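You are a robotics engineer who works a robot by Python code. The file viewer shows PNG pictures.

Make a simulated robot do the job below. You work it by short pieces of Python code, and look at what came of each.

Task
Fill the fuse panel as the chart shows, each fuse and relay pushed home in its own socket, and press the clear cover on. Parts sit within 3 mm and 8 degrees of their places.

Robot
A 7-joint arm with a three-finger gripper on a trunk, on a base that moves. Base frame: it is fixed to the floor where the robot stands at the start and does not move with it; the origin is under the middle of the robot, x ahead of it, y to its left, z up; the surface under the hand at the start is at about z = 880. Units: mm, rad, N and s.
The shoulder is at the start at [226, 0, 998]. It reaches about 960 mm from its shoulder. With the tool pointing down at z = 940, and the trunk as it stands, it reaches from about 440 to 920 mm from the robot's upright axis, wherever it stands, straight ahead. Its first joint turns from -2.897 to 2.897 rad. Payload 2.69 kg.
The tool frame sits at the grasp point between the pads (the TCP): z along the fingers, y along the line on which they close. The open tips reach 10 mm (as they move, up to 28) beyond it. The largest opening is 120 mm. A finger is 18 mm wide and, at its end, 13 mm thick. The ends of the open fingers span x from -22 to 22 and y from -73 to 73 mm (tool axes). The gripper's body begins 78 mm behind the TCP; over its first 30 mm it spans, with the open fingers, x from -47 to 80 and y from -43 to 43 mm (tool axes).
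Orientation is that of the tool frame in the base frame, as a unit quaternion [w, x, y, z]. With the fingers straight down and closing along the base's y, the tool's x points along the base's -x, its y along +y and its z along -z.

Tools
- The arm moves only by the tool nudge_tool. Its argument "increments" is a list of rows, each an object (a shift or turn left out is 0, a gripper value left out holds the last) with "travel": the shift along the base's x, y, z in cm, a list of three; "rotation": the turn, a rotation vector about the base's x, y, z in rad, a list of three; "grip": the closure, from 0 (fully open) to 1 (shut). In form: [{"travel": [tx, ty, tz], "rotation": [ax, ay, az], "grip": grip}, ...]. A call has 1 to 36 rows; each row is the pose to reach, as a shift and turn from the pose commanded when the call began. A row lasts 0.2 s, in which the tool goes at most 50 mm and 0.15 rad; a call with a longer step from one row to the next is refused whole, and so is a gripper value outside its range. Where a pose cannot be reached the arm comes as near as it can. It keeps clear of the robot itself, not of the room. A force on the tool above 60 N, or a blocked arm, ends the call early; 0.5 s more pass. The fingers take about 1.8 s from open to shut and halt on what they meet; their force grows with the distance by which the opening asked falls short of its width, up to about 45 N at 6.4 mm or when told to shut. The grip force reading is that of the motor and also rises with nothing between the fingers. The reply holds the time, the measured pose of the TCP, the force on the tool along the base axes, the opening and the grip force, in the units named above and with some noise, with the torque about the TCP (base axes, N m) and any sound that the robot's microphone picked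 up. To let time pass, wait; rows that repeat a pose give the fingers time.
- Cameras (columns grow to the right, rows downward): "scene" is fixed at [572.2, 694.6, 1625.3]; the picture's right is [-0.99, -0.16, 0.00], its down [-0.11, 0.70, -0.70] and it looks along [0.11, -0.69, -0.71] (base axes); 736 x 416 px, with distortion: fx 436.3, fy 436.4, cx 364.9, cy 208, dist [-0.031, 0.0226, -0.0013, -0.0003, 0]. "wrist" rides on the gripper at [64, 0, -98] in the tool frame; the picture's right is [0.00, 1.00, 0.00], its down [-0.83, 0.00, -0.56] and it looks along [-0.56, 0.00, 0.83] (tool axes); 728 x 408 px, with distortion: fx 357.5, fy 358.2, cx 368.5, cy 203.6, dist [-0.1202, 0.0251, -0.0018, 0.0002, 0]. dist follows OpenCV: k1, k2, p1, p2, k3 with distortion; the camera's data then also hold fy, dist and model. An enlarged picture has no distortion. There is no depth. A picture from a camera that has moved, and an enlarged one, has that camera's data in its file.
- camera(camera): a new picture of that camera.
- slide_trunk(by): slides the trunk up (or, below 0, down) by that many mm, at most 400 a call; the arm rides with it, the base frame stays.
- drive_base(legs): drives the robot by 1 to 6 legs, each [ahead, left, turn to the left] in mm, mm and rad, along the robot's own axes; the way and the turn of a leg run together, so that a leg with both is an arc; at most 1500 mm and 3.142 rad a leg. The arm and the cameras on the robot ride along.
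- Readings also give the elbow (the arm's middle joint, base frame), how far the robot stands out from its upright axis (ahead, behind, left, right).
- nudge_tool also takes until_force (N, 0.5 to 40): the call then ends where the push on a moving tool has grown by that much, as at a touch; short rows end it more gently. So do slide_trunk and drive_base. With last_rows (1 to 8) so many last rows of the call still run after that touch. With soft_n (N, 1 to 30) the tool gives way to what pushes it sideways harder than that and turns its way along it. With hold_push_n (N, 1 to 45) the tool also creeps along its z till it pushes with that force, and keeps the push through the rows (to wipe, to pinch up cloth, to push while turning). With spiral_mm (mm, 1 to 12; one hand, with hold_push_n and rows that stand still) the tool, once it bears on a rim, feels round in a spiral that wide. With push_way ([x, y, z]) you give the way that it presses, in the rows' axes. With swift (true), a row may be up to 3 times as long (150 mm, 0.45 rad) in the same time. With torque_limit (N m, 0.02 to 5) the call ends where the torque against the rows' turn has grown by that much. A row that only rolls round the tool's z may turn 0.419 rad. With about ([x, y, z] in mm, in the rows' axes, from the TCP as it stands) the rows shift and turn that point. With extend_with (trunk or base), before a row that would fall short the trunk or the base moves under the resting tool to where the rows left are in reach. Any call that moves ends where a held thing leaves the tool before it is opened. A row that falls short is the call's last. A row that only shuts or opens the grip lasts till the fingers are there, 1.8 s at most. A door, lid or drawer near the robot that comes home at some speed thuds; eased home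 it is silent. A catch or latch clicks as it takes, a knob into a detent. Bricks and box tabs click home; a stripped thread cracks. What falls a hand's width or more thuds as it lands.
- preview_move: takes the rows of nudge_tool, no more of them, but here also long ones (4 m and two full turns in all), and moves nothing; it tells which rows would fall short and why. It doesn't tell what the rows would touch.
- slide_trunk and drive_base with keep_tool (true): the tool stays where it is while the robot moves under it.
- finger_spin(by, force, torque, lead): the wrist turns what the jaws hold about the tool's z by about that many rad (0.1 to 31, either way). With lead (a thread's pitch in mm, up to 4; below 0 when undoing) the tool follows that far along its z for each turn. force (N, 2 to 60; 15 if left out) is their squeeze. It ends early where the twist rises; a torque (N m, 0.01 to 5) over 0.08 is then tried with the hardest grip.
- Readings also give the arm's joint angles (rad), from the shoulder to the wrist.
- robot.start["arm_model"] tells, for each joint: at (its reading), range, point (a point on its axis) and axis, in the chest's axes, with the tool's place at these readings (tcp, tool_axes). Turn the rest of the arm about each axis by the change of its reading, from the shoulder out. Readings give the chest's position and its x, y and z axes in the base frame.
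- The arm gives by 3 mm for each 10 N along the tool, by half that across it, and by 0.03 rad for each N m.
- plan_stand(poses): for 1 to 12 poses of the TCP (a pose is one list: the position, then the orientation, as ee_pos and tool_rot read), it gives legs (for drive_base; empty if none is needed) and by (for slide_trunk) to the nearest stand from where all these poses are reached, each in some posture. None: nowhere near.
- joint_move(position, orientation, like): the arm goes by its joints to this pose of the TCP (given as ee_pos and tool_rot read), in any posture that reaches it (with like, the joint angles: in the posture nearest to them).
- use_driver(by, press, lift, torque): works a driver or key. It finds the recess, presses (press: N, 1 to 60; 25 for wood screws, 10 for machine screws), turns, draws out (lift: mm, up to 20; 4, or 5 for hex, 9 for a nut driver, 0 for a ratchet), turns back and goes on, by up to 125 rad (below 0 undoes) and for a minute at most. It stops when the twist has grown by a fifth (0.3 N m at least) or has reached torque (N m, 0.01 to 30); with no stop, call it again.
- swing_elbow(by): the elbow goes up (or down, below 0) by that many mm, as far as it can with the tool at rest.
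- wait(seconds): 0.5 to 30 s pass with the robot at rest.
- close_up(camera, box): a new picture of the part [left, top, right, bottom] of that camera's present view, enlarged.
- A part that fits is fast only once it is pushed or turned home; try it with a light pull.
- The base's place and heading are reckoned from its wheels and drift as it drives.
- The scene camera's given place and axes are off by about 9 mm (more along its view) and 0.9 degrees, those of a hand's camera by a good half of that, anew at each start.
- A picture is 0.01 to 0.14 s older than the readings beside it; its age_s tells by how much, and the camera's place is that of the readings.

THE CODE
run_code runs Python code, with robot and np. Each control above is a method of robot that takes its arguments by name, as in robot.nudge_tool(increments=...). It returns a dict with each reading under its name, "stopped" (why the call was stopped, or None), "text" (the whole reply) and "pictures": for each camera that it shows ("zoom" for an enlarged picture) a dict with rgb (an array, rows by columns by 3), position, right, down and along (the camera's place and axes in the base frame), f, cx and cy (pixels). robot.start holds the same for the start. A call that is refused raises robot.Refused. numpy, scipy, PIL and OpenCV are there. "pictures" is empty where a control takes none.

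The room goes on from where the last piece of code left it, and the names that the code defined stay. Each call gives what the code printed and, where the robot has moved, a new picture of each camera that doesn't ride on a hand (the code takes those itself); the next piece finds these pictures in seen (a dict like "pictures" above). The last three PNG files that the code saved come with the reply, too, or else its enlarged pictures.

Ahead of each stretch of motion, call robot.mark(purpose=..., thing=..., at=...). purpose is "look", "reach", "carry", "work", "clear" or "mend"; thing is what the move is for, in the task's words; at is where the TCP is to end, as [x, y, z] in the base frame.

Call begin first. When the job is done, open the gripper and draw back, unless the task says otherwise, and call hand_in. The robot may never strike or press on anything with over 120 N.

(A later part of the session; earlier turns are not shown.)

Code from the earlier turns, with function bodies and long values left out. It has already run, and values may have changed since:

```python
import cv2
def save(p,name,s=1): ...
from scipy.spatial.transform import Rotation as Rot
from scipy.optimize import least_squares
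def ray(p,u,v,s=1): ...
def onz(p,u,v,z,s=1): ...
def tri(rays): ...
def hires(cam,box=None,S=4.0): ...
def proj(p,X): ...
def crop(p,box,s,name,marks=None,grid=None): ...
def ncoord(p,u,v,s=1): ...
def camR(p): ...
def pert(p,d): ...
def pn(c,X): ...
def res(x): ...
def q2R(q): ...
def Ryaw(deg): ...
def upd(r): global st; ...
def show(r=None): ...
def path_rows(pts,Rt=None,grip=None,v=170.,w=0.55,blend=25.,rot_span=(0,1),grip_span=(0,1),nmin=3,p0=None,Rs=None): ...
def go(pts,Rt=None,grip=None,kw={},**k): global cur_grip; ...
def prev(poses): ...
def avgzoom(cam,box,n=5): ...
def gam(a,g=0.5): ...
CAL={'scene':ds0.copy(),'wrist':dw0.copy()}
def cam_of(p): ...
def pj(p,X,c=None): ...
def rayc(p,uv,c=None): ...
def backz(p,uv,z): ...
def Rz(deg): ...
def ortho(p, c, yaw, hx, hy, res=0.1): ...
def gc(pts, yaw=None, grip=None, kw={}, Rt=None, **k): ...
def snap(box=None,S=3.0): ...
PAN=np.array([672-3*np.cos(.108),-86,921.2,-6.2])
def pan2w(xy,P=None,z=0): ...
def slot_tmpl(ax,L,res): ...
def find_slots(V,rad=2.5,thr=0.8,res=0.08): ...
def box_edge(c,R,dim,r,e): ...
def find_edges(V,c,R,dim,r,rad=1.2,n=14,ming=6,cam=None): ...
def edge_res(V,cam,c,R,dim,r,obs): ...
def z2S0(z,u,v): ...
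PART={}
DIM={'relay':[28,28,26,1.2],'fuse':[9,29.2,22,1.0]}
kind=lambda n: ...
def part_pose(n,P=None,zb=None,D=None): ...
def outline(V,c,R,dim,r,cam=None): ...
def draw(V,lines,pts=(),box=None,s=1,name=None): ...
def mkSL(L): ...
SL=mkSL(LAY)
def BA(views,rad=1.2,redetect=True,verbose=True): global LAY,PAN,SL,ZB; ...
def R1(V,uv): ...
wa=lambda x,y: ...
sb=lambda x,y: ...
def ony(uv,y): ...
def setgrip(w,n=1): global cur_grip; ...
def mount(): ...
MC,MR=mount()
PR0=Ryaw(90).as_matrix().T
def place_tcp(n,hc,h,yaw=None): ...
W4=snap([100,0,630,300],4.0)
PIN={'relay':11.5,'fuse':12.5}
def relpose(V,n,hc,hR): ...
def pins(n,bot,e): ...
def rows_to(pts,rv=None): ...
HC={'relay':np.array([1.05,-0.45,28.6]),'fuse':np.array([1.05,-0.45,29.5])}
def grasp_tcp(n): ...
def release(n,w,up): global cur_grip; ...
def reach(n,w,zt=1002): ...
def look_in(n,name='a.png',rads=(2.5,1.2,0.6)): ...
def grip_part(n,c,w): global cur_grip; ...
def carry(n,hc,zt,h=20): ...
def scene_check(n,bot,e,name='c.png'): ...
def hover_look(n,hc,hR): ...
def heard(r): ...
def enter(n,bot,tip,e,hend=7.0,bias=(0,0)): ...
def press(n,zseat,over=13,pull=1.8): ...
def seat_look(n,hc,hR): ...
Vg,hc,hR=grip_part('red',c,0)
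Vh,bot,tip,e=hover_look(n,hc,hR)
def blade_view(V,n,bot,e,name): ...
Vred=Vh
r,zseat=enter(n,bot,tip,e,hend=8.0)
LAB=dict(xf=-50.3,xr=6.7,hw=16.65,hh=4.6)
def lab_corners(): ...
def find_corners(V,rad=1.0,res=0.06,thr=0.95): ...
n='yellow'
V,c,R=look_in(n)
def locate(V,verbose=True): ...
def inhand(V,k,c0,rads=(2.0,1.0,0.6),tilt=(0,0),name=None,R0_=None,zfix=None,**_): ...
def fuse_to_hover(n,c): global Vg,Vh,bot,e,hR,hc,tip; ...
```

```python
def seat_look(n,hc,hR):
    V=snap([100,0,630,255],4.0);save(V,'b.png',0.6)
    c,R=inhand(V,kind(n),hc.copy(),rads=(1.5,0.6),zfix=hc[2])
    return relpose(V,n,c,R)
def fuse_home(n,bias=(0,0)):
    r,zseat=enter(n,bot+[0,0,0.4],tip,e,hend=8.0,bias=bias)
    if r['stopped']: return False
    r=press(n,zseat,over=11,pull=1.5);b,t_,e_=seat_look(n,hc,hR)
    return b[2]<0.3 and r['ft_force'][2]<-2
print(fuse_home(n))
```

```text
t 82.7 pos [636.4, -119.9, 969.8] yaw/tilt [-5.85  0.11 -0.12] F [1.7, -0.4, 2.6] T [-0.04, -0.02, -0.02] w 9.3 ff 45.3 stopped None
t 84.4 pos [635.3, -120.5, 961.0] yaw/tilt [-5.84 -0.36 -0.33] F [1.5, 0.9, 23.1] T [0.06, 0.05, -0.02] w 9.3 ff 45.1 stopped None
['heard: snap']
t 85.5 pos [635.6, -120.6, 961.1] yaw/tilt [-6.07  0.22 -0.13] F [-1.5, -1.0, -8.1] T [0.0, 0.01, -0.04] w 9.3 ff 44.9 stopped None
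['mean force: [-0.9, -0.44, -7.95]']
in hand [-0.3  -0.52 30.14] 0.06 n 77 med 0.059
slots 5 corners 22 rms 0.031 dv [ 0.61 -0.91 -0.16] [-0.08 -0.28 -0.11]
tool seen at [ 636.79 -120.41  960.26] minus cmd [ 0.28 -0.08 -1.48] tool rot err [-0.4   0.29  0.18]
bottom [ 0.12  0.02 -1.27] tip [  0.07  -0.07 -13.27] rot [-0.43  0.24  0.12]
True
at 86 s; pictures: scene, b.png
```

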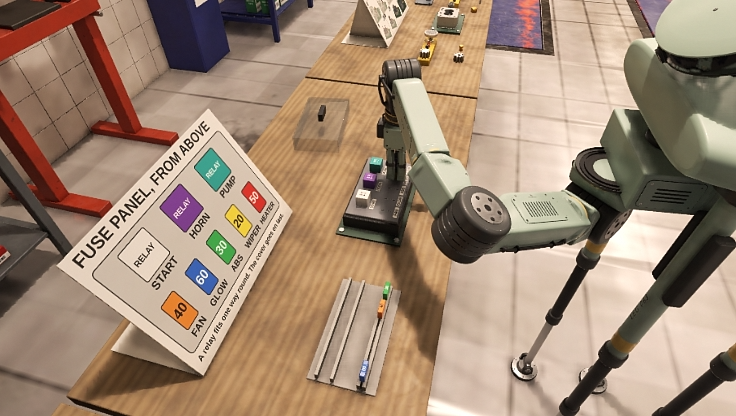

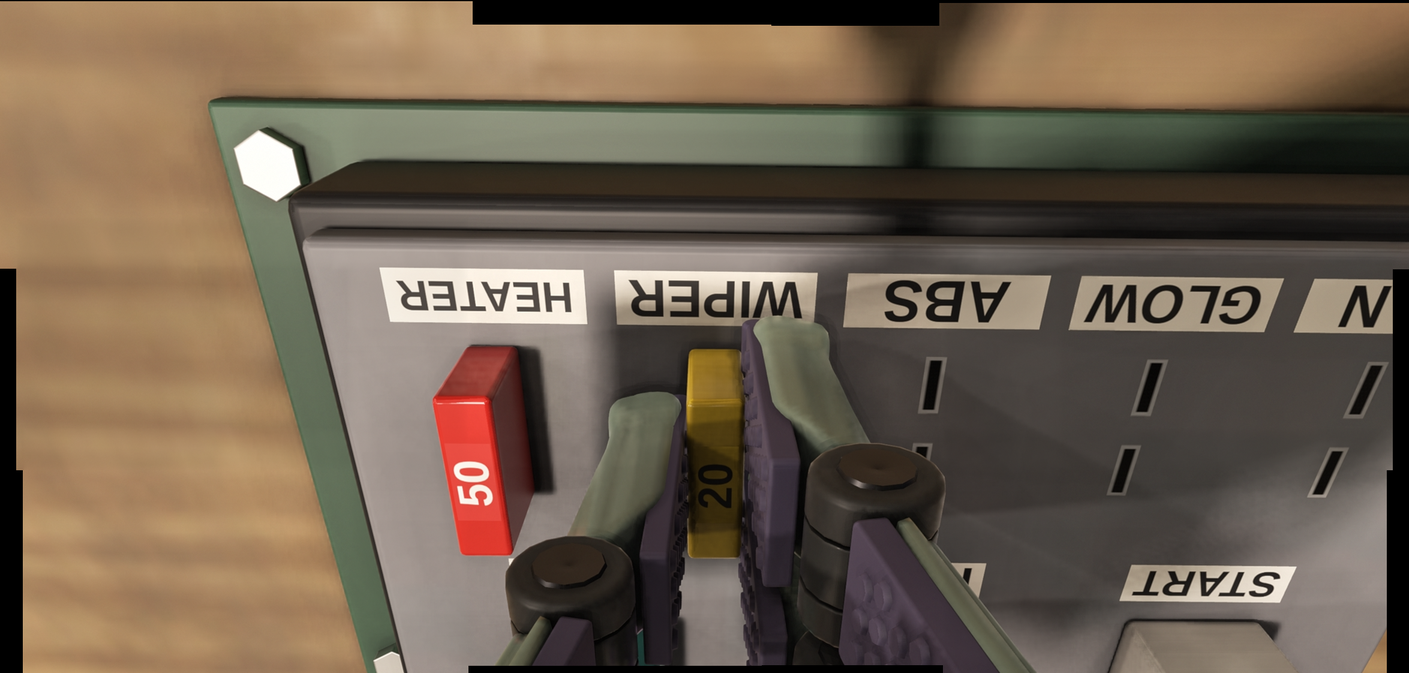

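```python
release('yellow',22,26)
n='green'
reach(n,24,zt=996)
V,c,R=look_in(n)
assert np.abs(c-HC['fuse']).max()<2.5
fuse_to_hover(n,c)
```

```text
t 88.0 pos [635.4, -120.9, 987.2] yaw/tilt [-6.07  0.11 -0.12] F [0.3, 0.9, -0.4] T [0.02, -0.03, -0.01] w 21.9 ff 0.1 stopped None
t 92.5 pos [620.8, 197.2, 934.0] yaw/tilt [83.84 -0.16  0.01] F [0.4, -0.2, -0.3] T [0.0, 0.03, 0.0] w 23.4 ff 0.1 stopped None
in hand [ 0.63 -1.52 30.79] -0.53 n 72 med 0.043
t 93.4 pos [622.0, 198.0, 933.7] yaw/tilt [83.84 -0.16  0.01] F [0.4, 0.2, 0.4] T [0.02, 0.0, 0.03] w 9.2 ff 32.2 stopped None
in hand [ 1.02 -0.51 30.4 ] 0.14 n 74 med 0.059
in hand [ 0.83 -0.52 30.79] 0.16 n 74 med 0.053
t 98.0 pos [640.7, -83.1, 983.9] yaw/tilt [-5.96 -0.23 -0.1 ] F [-0.9, 0.4, 0.2] T [-0.02, 0.03, -0.02] w 9.2 ff 45.5 stopped None
in hand [ 0.85 -0.47 30.79] -0.28 n 74 med 0.057
slots 4 corners 26 rms 0.021 dv [ 0.31  1.28 -0.34] [-0.08 -0.14 -0.16]
tool seen at [641.9  -83.32 984.14] minus cmd [ 0.29 -0.29  0.97] tool rot err [-0.36 -0.08  0.15]
bottom [ 0.39 -0.46 21.97] tip [ 0.41 -0.54  9.97] rot [-0.35 -0.12  0.43]
at 98 s; pictures: scene, b.png, c.png, a.png
```

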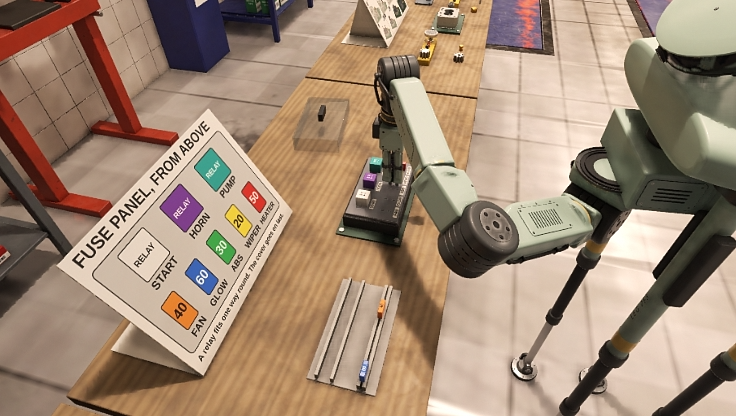

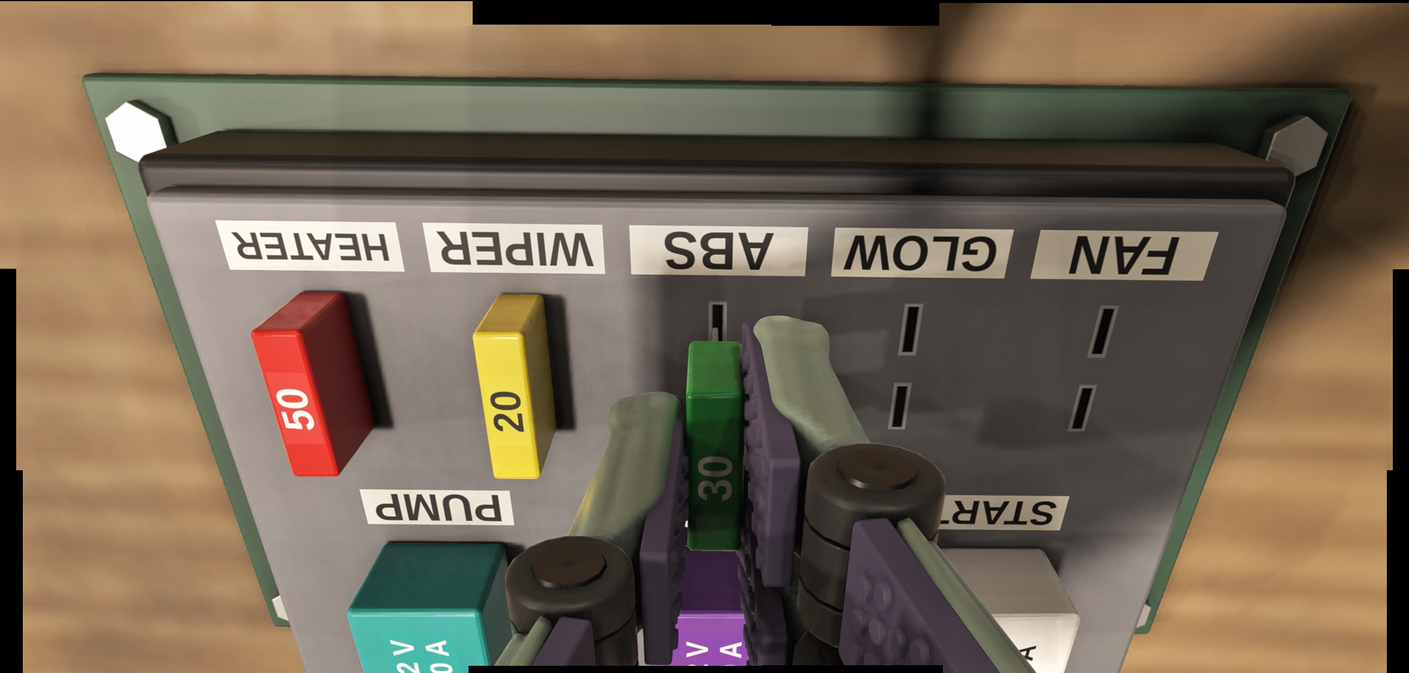

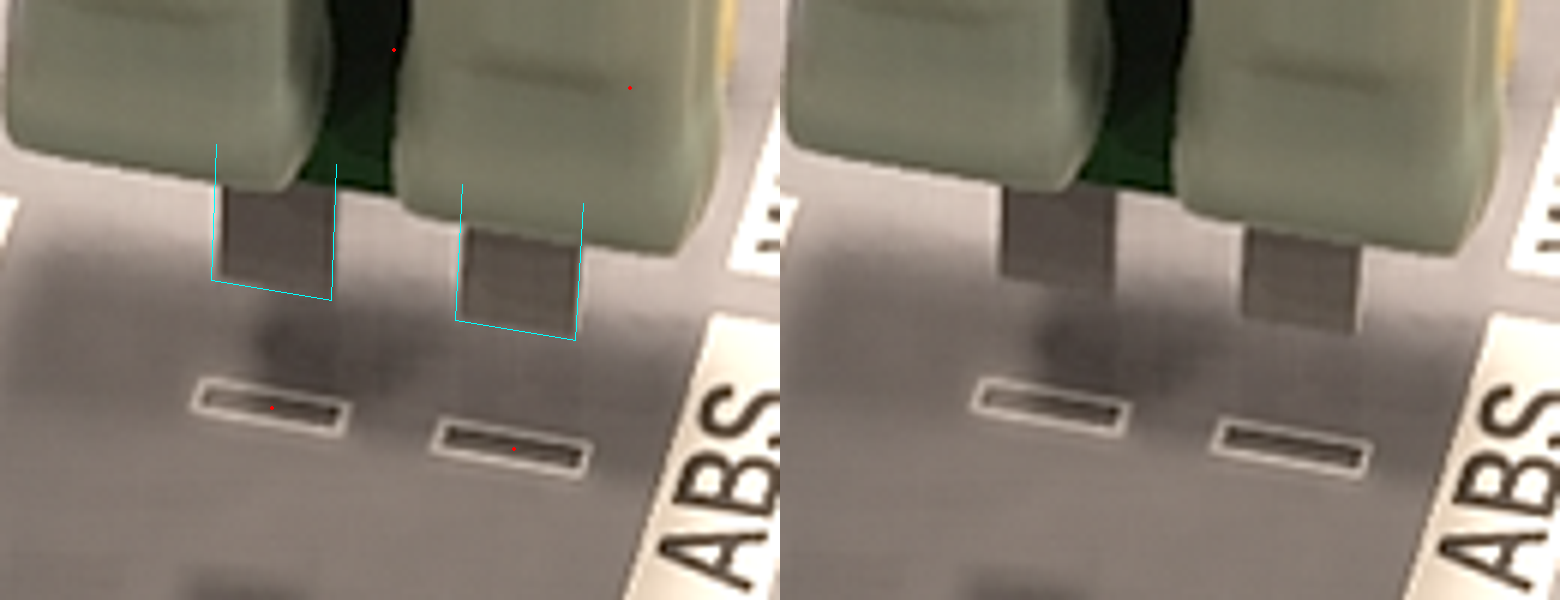

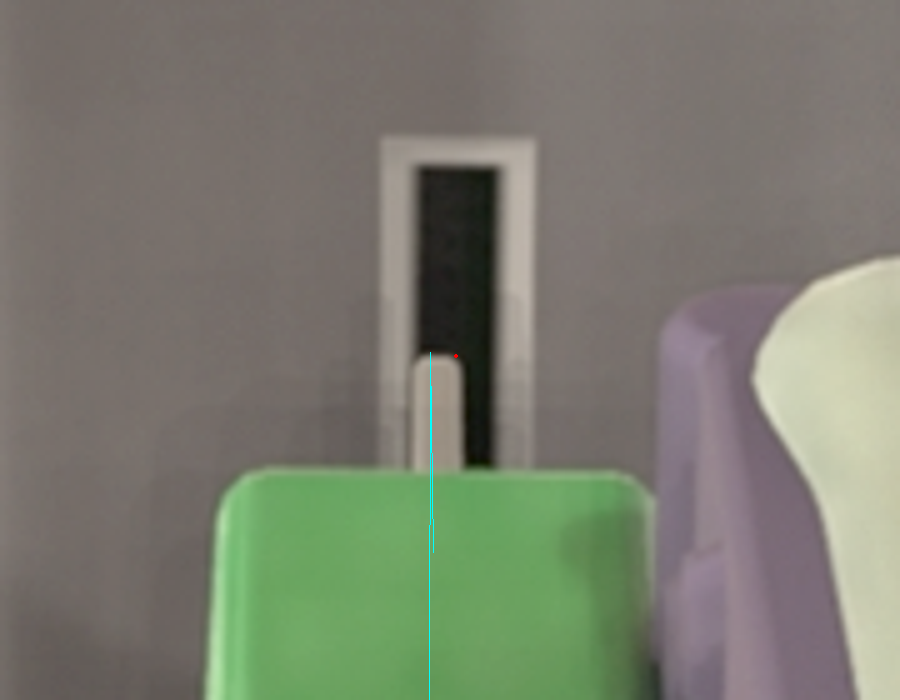

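```python
print(fuse_home(n,bias=(0.25,-0.08)))
```

```text
t 99.5 pos [641.7, -82.5, 970.6] yaw/tilt [-6.54 -0.24 -0.22] F [-0.1, -1.5, 2.0] T [-0.04, 0.04, 0.04] w 9.2 ff 44.8 stopped None
t 101.2 pos [640.5, -82.8, 960.2] yaw/tilt [-6.31 -0.47 -0.2 ] F [2.3, 0.9, 24.2] T [0.05, 0.06, 0.06] w 9.2 ff 44.9 stopped None
['heard: snap']
t 102.3 pos [640.8, -82.9, 960.3] yaw/tilt [-6.42 -0.12 -0.11] F [0.0, -0.5, -4.8] T [-0.02, 0.03, 0.03] w 9.2 ff 45.5 stopped None
['mean force: [0.28, -0.58, -5.34]']
in hand [ 0.76 -0.5  30.79] -0.1 n 77 med 0.071
slots 3 corners 24 rms 0.024 dv [ 0.23  1.51 -0.23] [-0.04 -0.15 -0.11]
tool seen at [641.77 -82.86 960.69] minus cmd [ 0.27 -0.3  -1.22] tool rot err [-0.35 -0.    0.19]
bottom [ 0.24 -0.05 -1.48] tip [  0.25  -0.12 -13.48] rot [-0.35 -0.04 -0.14]
True
at 102 s; pictures: scene, b.png
```

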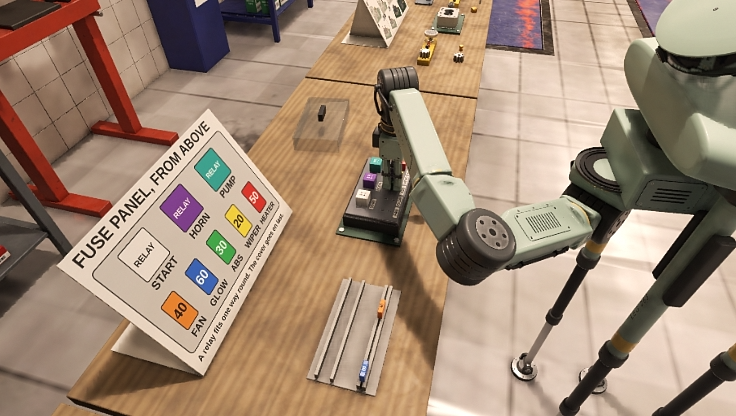

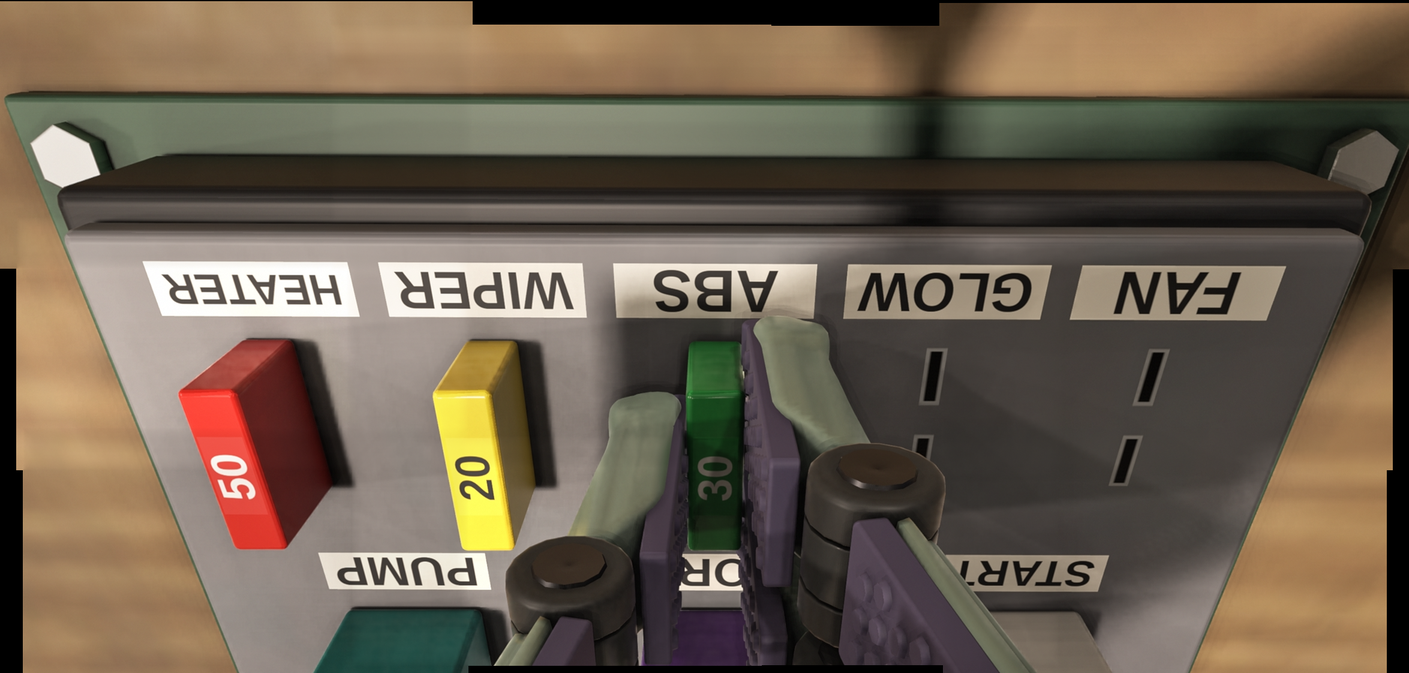

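```python
Vgreen=Vh
release('green',22,26)
n='blue';PART['blue'][0]+=0.7;PART['orange'][0]+=0.7
reach(n,24,zt=996)
V,c,R=look_in(n)
assert np.abs(c-HC['fuse']).max()<2.5
fuse_to_hover(n,c)
```

```text
t 104.2 pos [639.5, -83.0, 989.2] yaw/tilt [-6.42 -0.24 -0.1 ] F [0.4, 0.0, -0.4] T [0.01, 0.01, 0.01] w 21.8 ff 0.0 stopped None
t 108.8 pos [639.4, 363.5, 933.9] yaw/tilt [83.84 -0.17 -0.15] F [0.5, 0.4, 0.6] T [-0.06, 0.0, -0.01] w 22.8 ff 0.0 stopped None
in hand [ 0.09 -0.24 31.07] -0.2 n 80 med 0.034
t 109.7 pos [639.4, 363.5, 933.8] yaw/tilt [83.84 -0.17 -0.15] F [0.8, -0.4, 1.1] T [-0.02, 0.0, 0.0] w 9.3 ff 40.3 stopped None
in hand [ 0.31 -0.48 30.53] -0.22 n 71 med 0.064
in hand [ 0.04 -0.48 31.07] -0.25 n 72 med 0.067
t 114.3 pos [643.3, -45.1, 984.7] yaw/tilt [-5.84  0.12  0.11] F [-0.3, -0.8, 0.0] T [0.04, -0.01, 0.01] w 9.3 ff 44.9 stopped None
in hand [-0.01 -0.41 31.07] -0.68 n 69 med 0.053
slots 2 corners 25 rms 0.024 dv [ 0.27  0.9  -0.59] [-0.1  -0.25 -0.22]
tool seen at [645.   -45.25 984.62] minus cmd [ 0.16 -0.04  1.16] tool rot err [-0.21  0.19  0.35]
bottom [ 0.09 -0.13 22.16] tip [ 0.06 -0.17 10.16] rot [-0.23  0.17  1.03]
at 114 s; pictures: scene, b.png, c.png, a.png
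```

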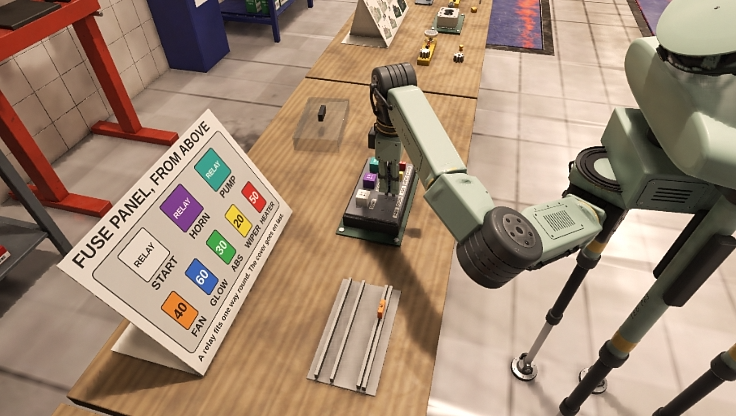

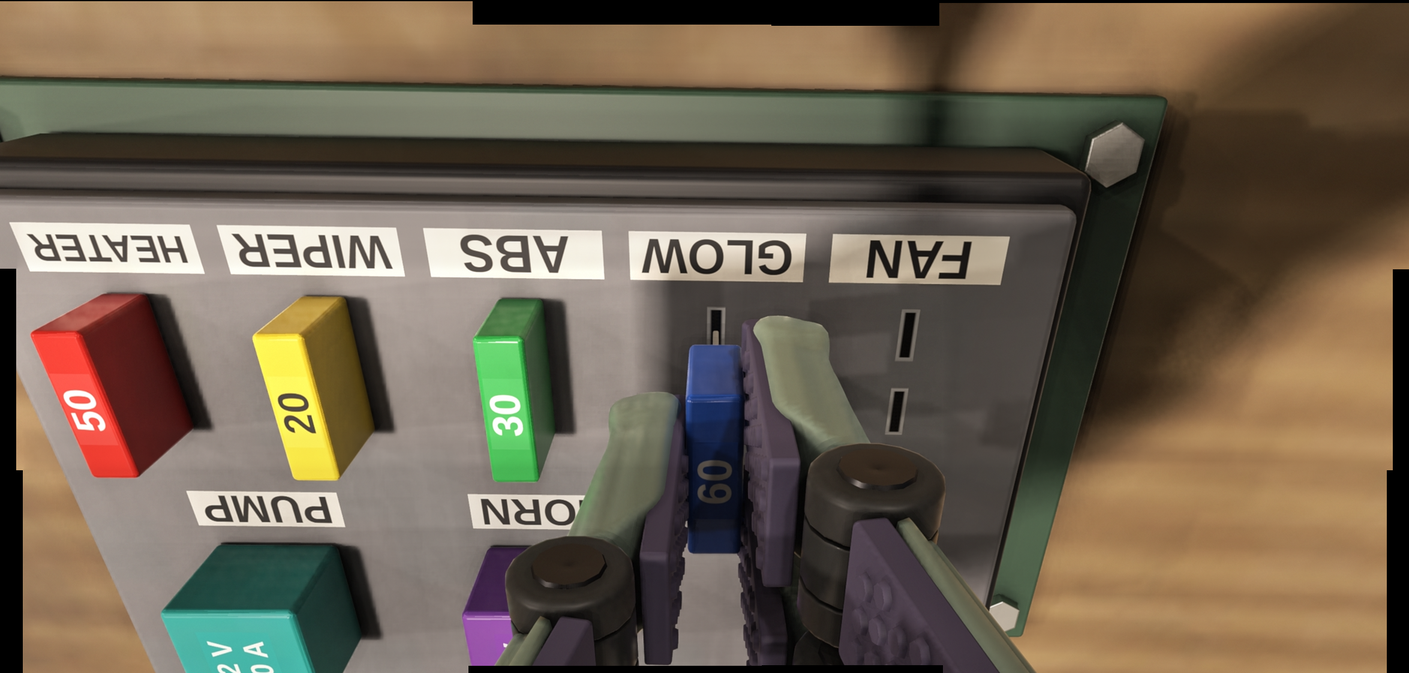

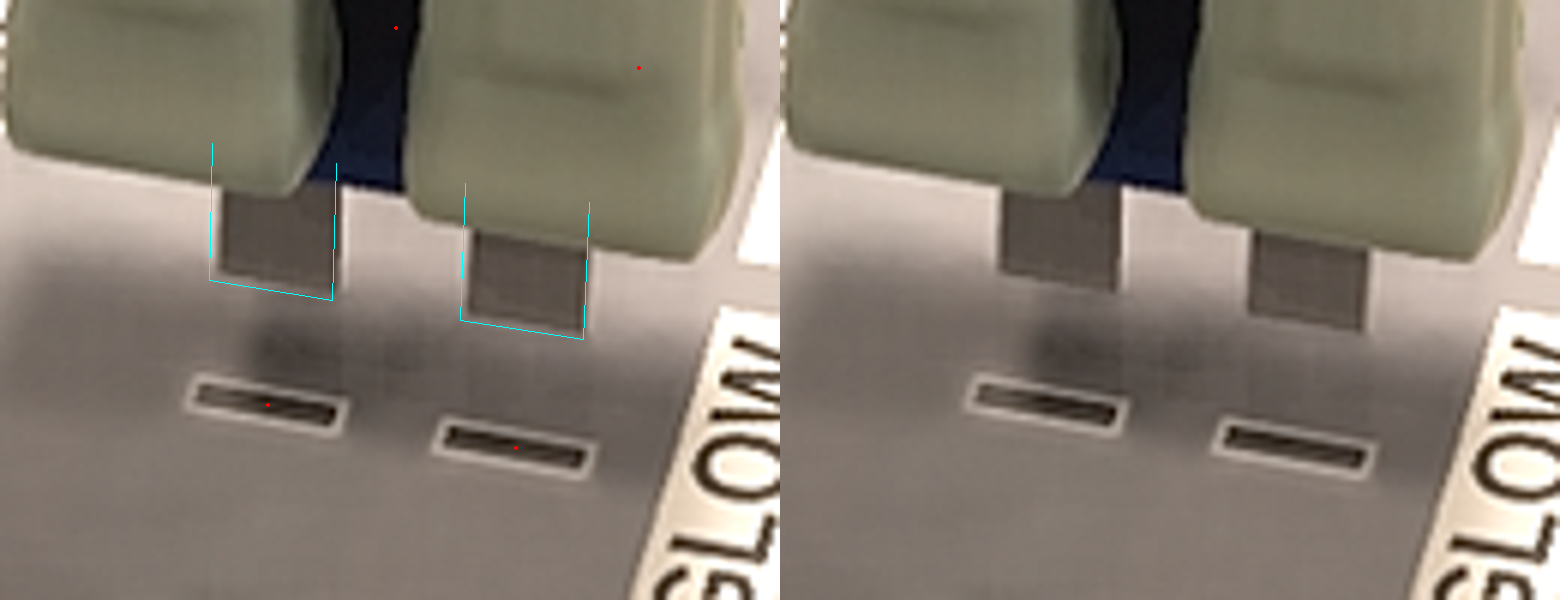

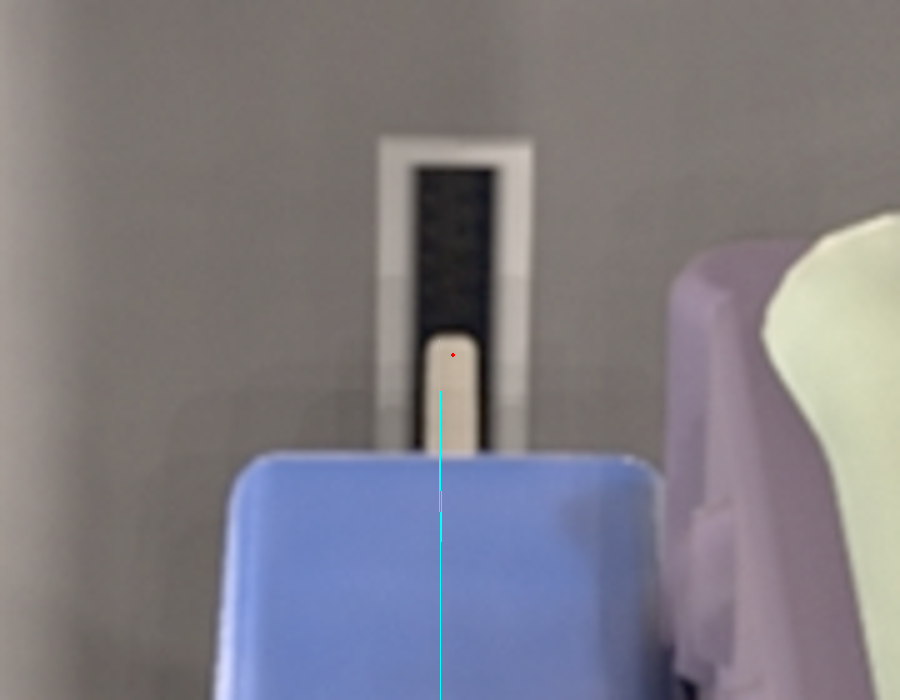

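```python
tip=np.array([-0.35,-0.12,tip[2]]);e=np.array([e[0],e[1],np.radians(0.35)]);bot=bot+[0,0,0.5]
print(fuse_home(n))
```

```text
t 115.8 pos [644.9, -44.7, 970.3] yaw/tilt [-6.3  0.   0. ] F [-0.1, -0.7, 2.4] T [-0.04, 0.0, -0.05] w 9.3 ff 44.5 stopped None
t 117.4 pos [645.4, -44.5, 961.0] yaw/tilt [-6.07 -0.34  0.02] F [1.5, 1.5, 23.6] T [0.06, 0.0, 0.04] w 9.3 ff 45.3 stopped None
['heard: snap']
t 118.5 pos [645.6, -44.6, 961.1] yaw/tilt [-6.19  0.    0.  ] F [-1.4, 0.3, -5.0] T [-0.01, -0.04, 0.04] w 9.3 ff 45.1 stopped None
['mean force: [0.06, 0.18, -5.22]']
in hand [ 0.04 -0.53 31.07] -0.0 n 75 med 0.049
slots 1 corners 23 rms 0.018 dv [ 0.13  0.51 -0.01] [-0.12 -0.27 -0.2 ]
tool seen at [645.34 -45.22 960.63] minus cmd [ 0.14 -0.09 -0.87] tool rot err [-0.22  0.19  0.24]
bottom [ 0.37 -0.19 -1.83] tip [  0.34  -0.24 -13.83] rot [-0.24  0.16 -0.11]
True
at 119 s; pictures: scene, b.png
```

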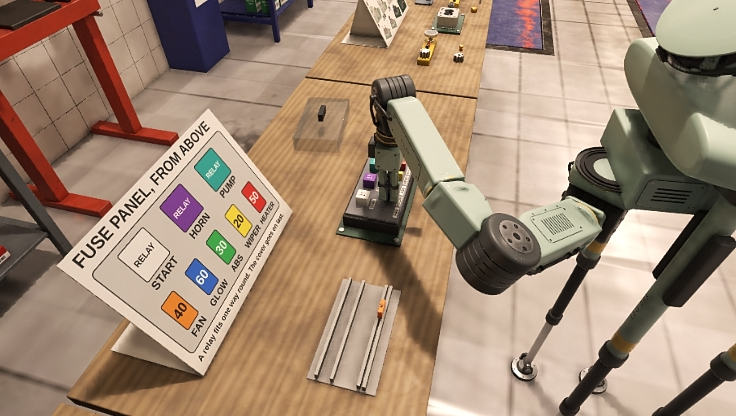

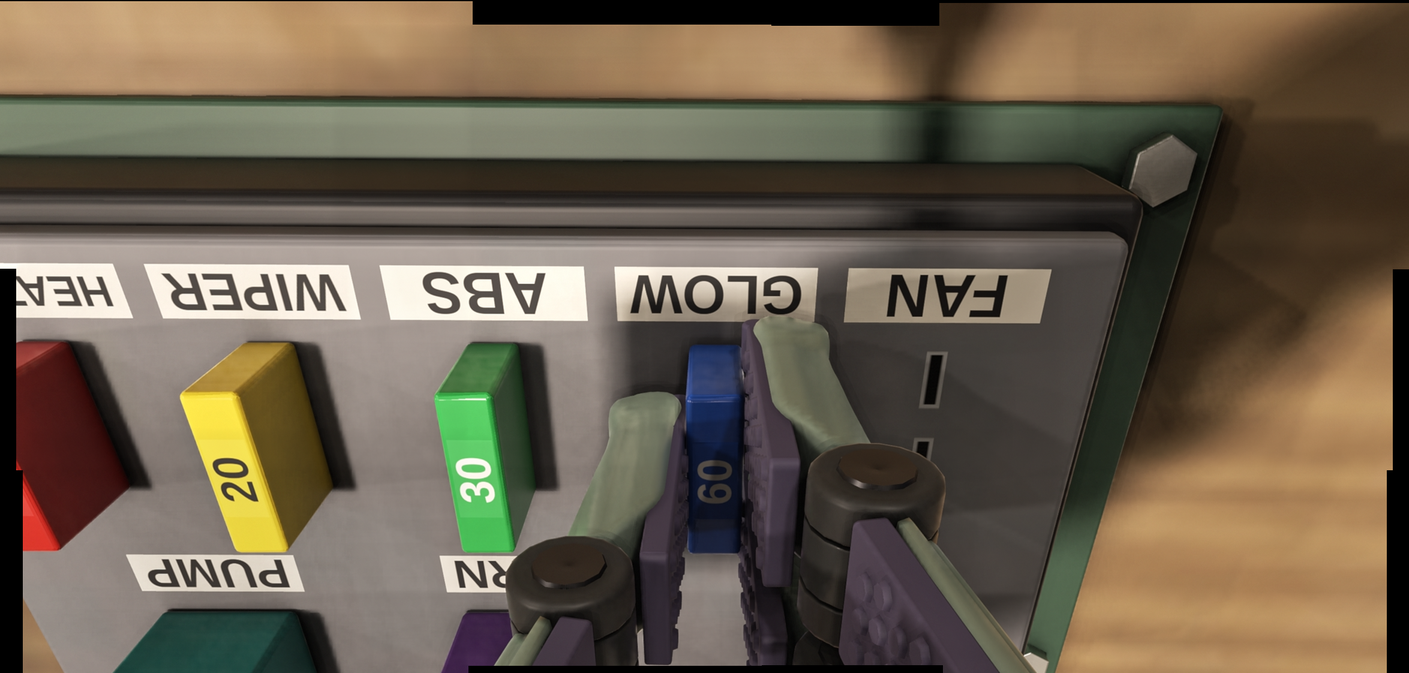

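```python
release('blue',22,26)
n='orange'
reach(n,24,zt=996)
V,c,R=look_in(n)
assert np.abs(c-HC['fuse']).max()<2.8
Sc=hires('scene',[280,85,430,250],6.0)   # the cover and the panel, while the arm is off them
fuse_to_hover(n,c)
```

```text
t 120.3 pos [644.4, -44.9, 989.1] yaw/tilt [-6.07  0.    0.  ] F [-1.2, 0.2, 0.9] T [0.02, 0.03, 0.02] w 22.1 ff 0.1 stopped None
t 124.8 pos [627.3, 237.7, 934.4] yaw/tilt [83.84  0.17  0.15] F [0.1, 1.1, -0.6] T [0.0, 0.01, -0.01] w 23.0 ff 0.0 stopped None
in hand [ 0.23  0.41 30.34] 0.22 n 79 med 0.026
t 126.6 pos [625.0, 239.3, 934.2] yaw/tilt [83.84  0.16 -0.01] F [0.6, 0.6, 0.6] T [0.0, 0.02, 0.02] w 9.2 ff 44.7 stopped None
in hand [ 1.1  -0.52 30.35] 0.02 n 79 med 0.061
in hand [ 1.1  -0.51 30.34] 0.02 n 77 med 0.059
t 131.2 pos [650.7, -6.7, 984.0] yaw/tilt [-5.96  0.11 -0.01] F [-0.4, -0.3, 0.4] T [0.01, -0.03, 0.01] w 9.2 ff 44.7 stopped None
in hand [ 1.12 -0.45 30.34] -0.35 n 72 med 0.061
slots 0 corners 22 rms 0.023 dv [-0.16  0.27 -0.34] [-0.12 -0.19 -0.18]
tool seen at [650.07  -7.08 983.7 ] minus cmd [0.14 0.41 0.96] tool rot err [-0.24  0.07  0.16]
bottom [ 0.04  0.3  21.97] tip [0.03 0.25 9.97] rot [-0.24  0.05  0.51]
at 131 s; pictures: scene, b.png, c.png, a.png
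```

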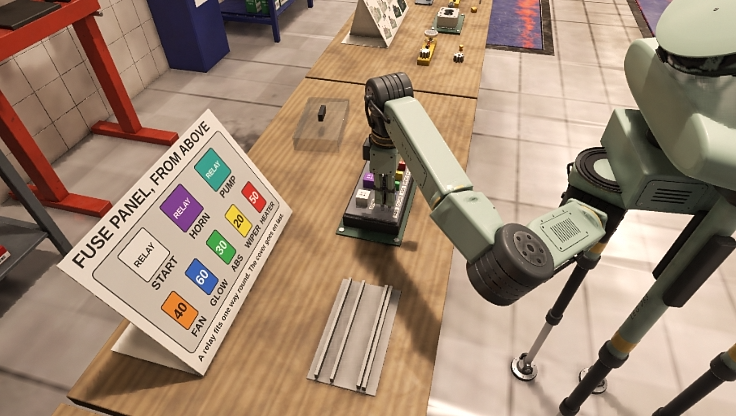

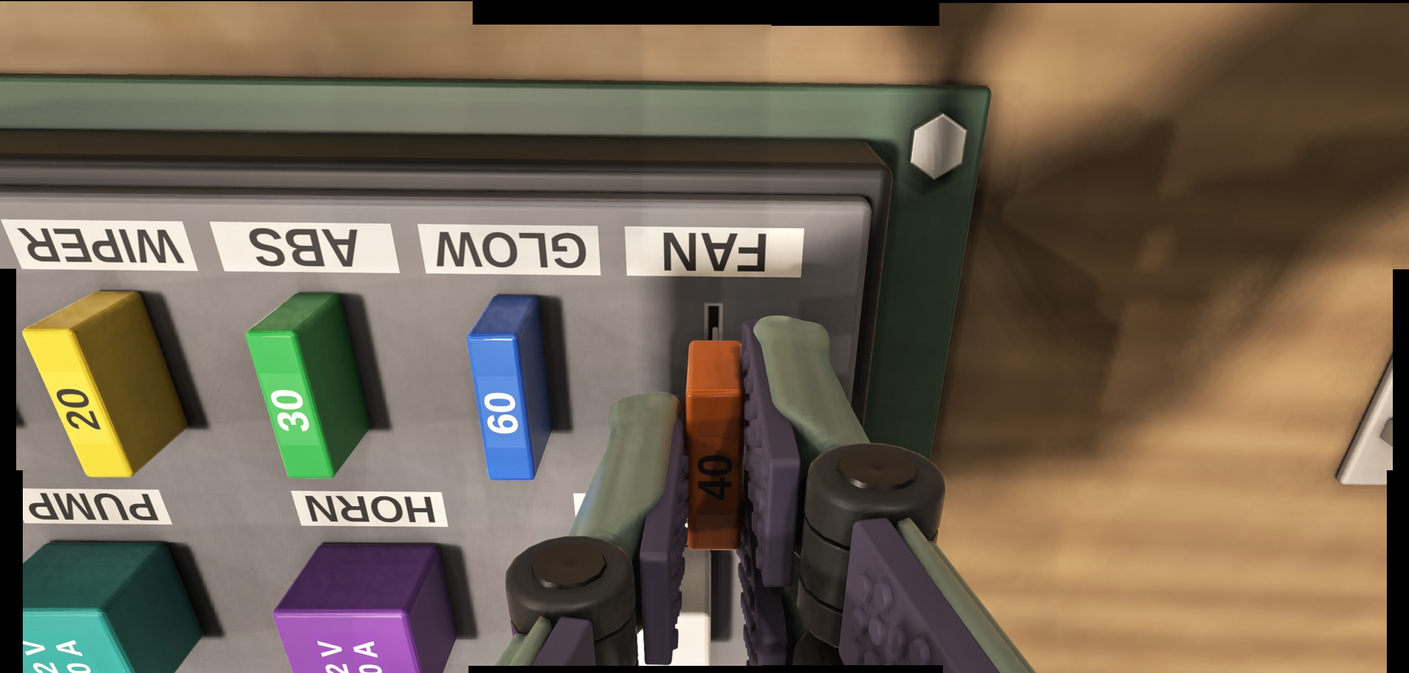

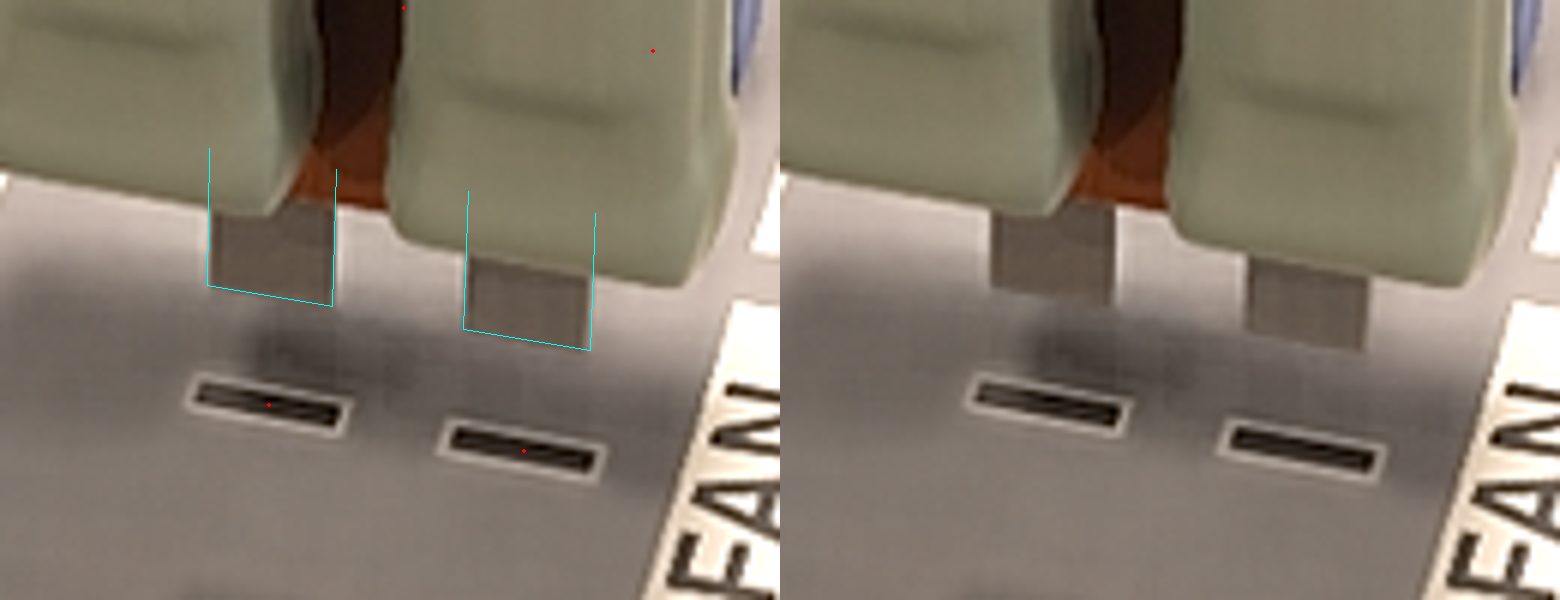

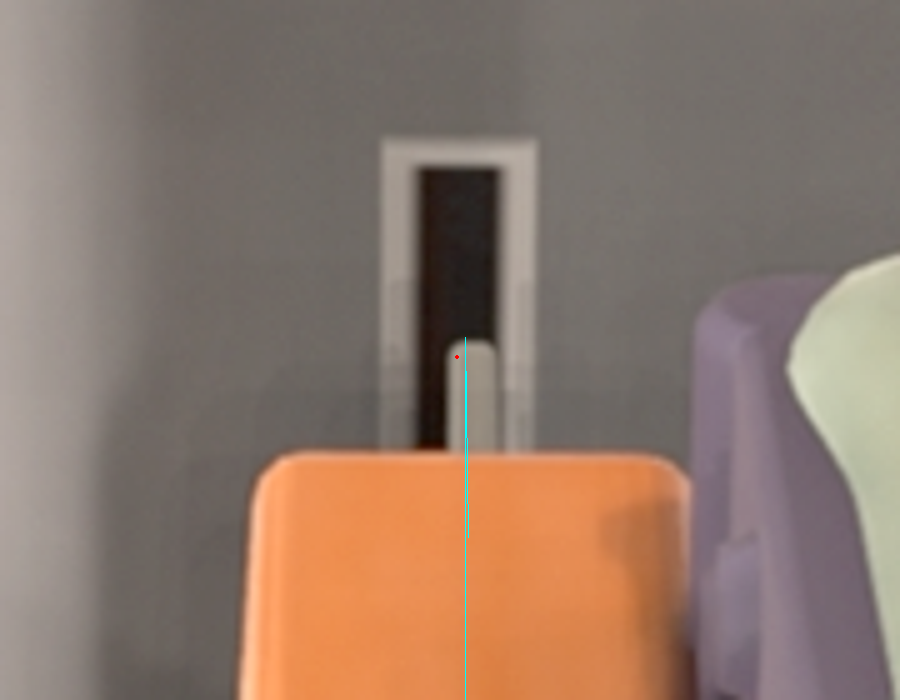

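```python
tip=np.array([0.0,0.3,tip[2]]);e=np.array([e[0],e[1],np.radians(0.16)]);Vor=Vh
print(fuse_home(n))
save(Sc,'c.png',1.4)
crop(Sc,[50,50,470,420],3,'a.png',grid=50)
```

```text
t 132.9 pos [649.0, -8.4, 971.1] yaw/tilt [-5.96  0.    0.  ] F [0.8, 0.0, 2.1] T [-0.03, 0.0, -0.02] w 9.2 ff 45.0 stopped None
t 134.6 pos [647.9, -7.0, 959.4] yaw/tilt [-5.96 -0.33  0.25] F [2.1, 2.8, 26.6] T [0.12, 0.1, -0.05] w 9.2 ff 45.0 stopped None
['heard: snap']
t 135.7 pos [648.2, -7.1, 959.4] yaw/tilt [-5.96  0.02  0.34] F [0.0, 3.0, -1.6] T [0.09, 0.02, 0.01] w 9.2 ff 44.2 stopped None
['mean force: [0.49, 2.44, -1.28]']
in hand [ 1.06 -0.52 30.34] 0.01 n 76 med 0.066
slots 0 corners 21 rms 0.021 dv [ 0.92  1.32 -0.16] [-0.06 -0.11 -0.16]
tool seen at [649.99  -7.64 960.8 ] minus cmd [ 0.09  0.15 -0.67] tool rot err [-0.01  0.16  0.14]
bottom [ 0.   -0.17 -0.93] tip [ -0.03  -0.18 -12.93] rot [-0.03  0.16  0.13]
False
at 136 s; pictures: scene, b.png, c.png, a.png
```

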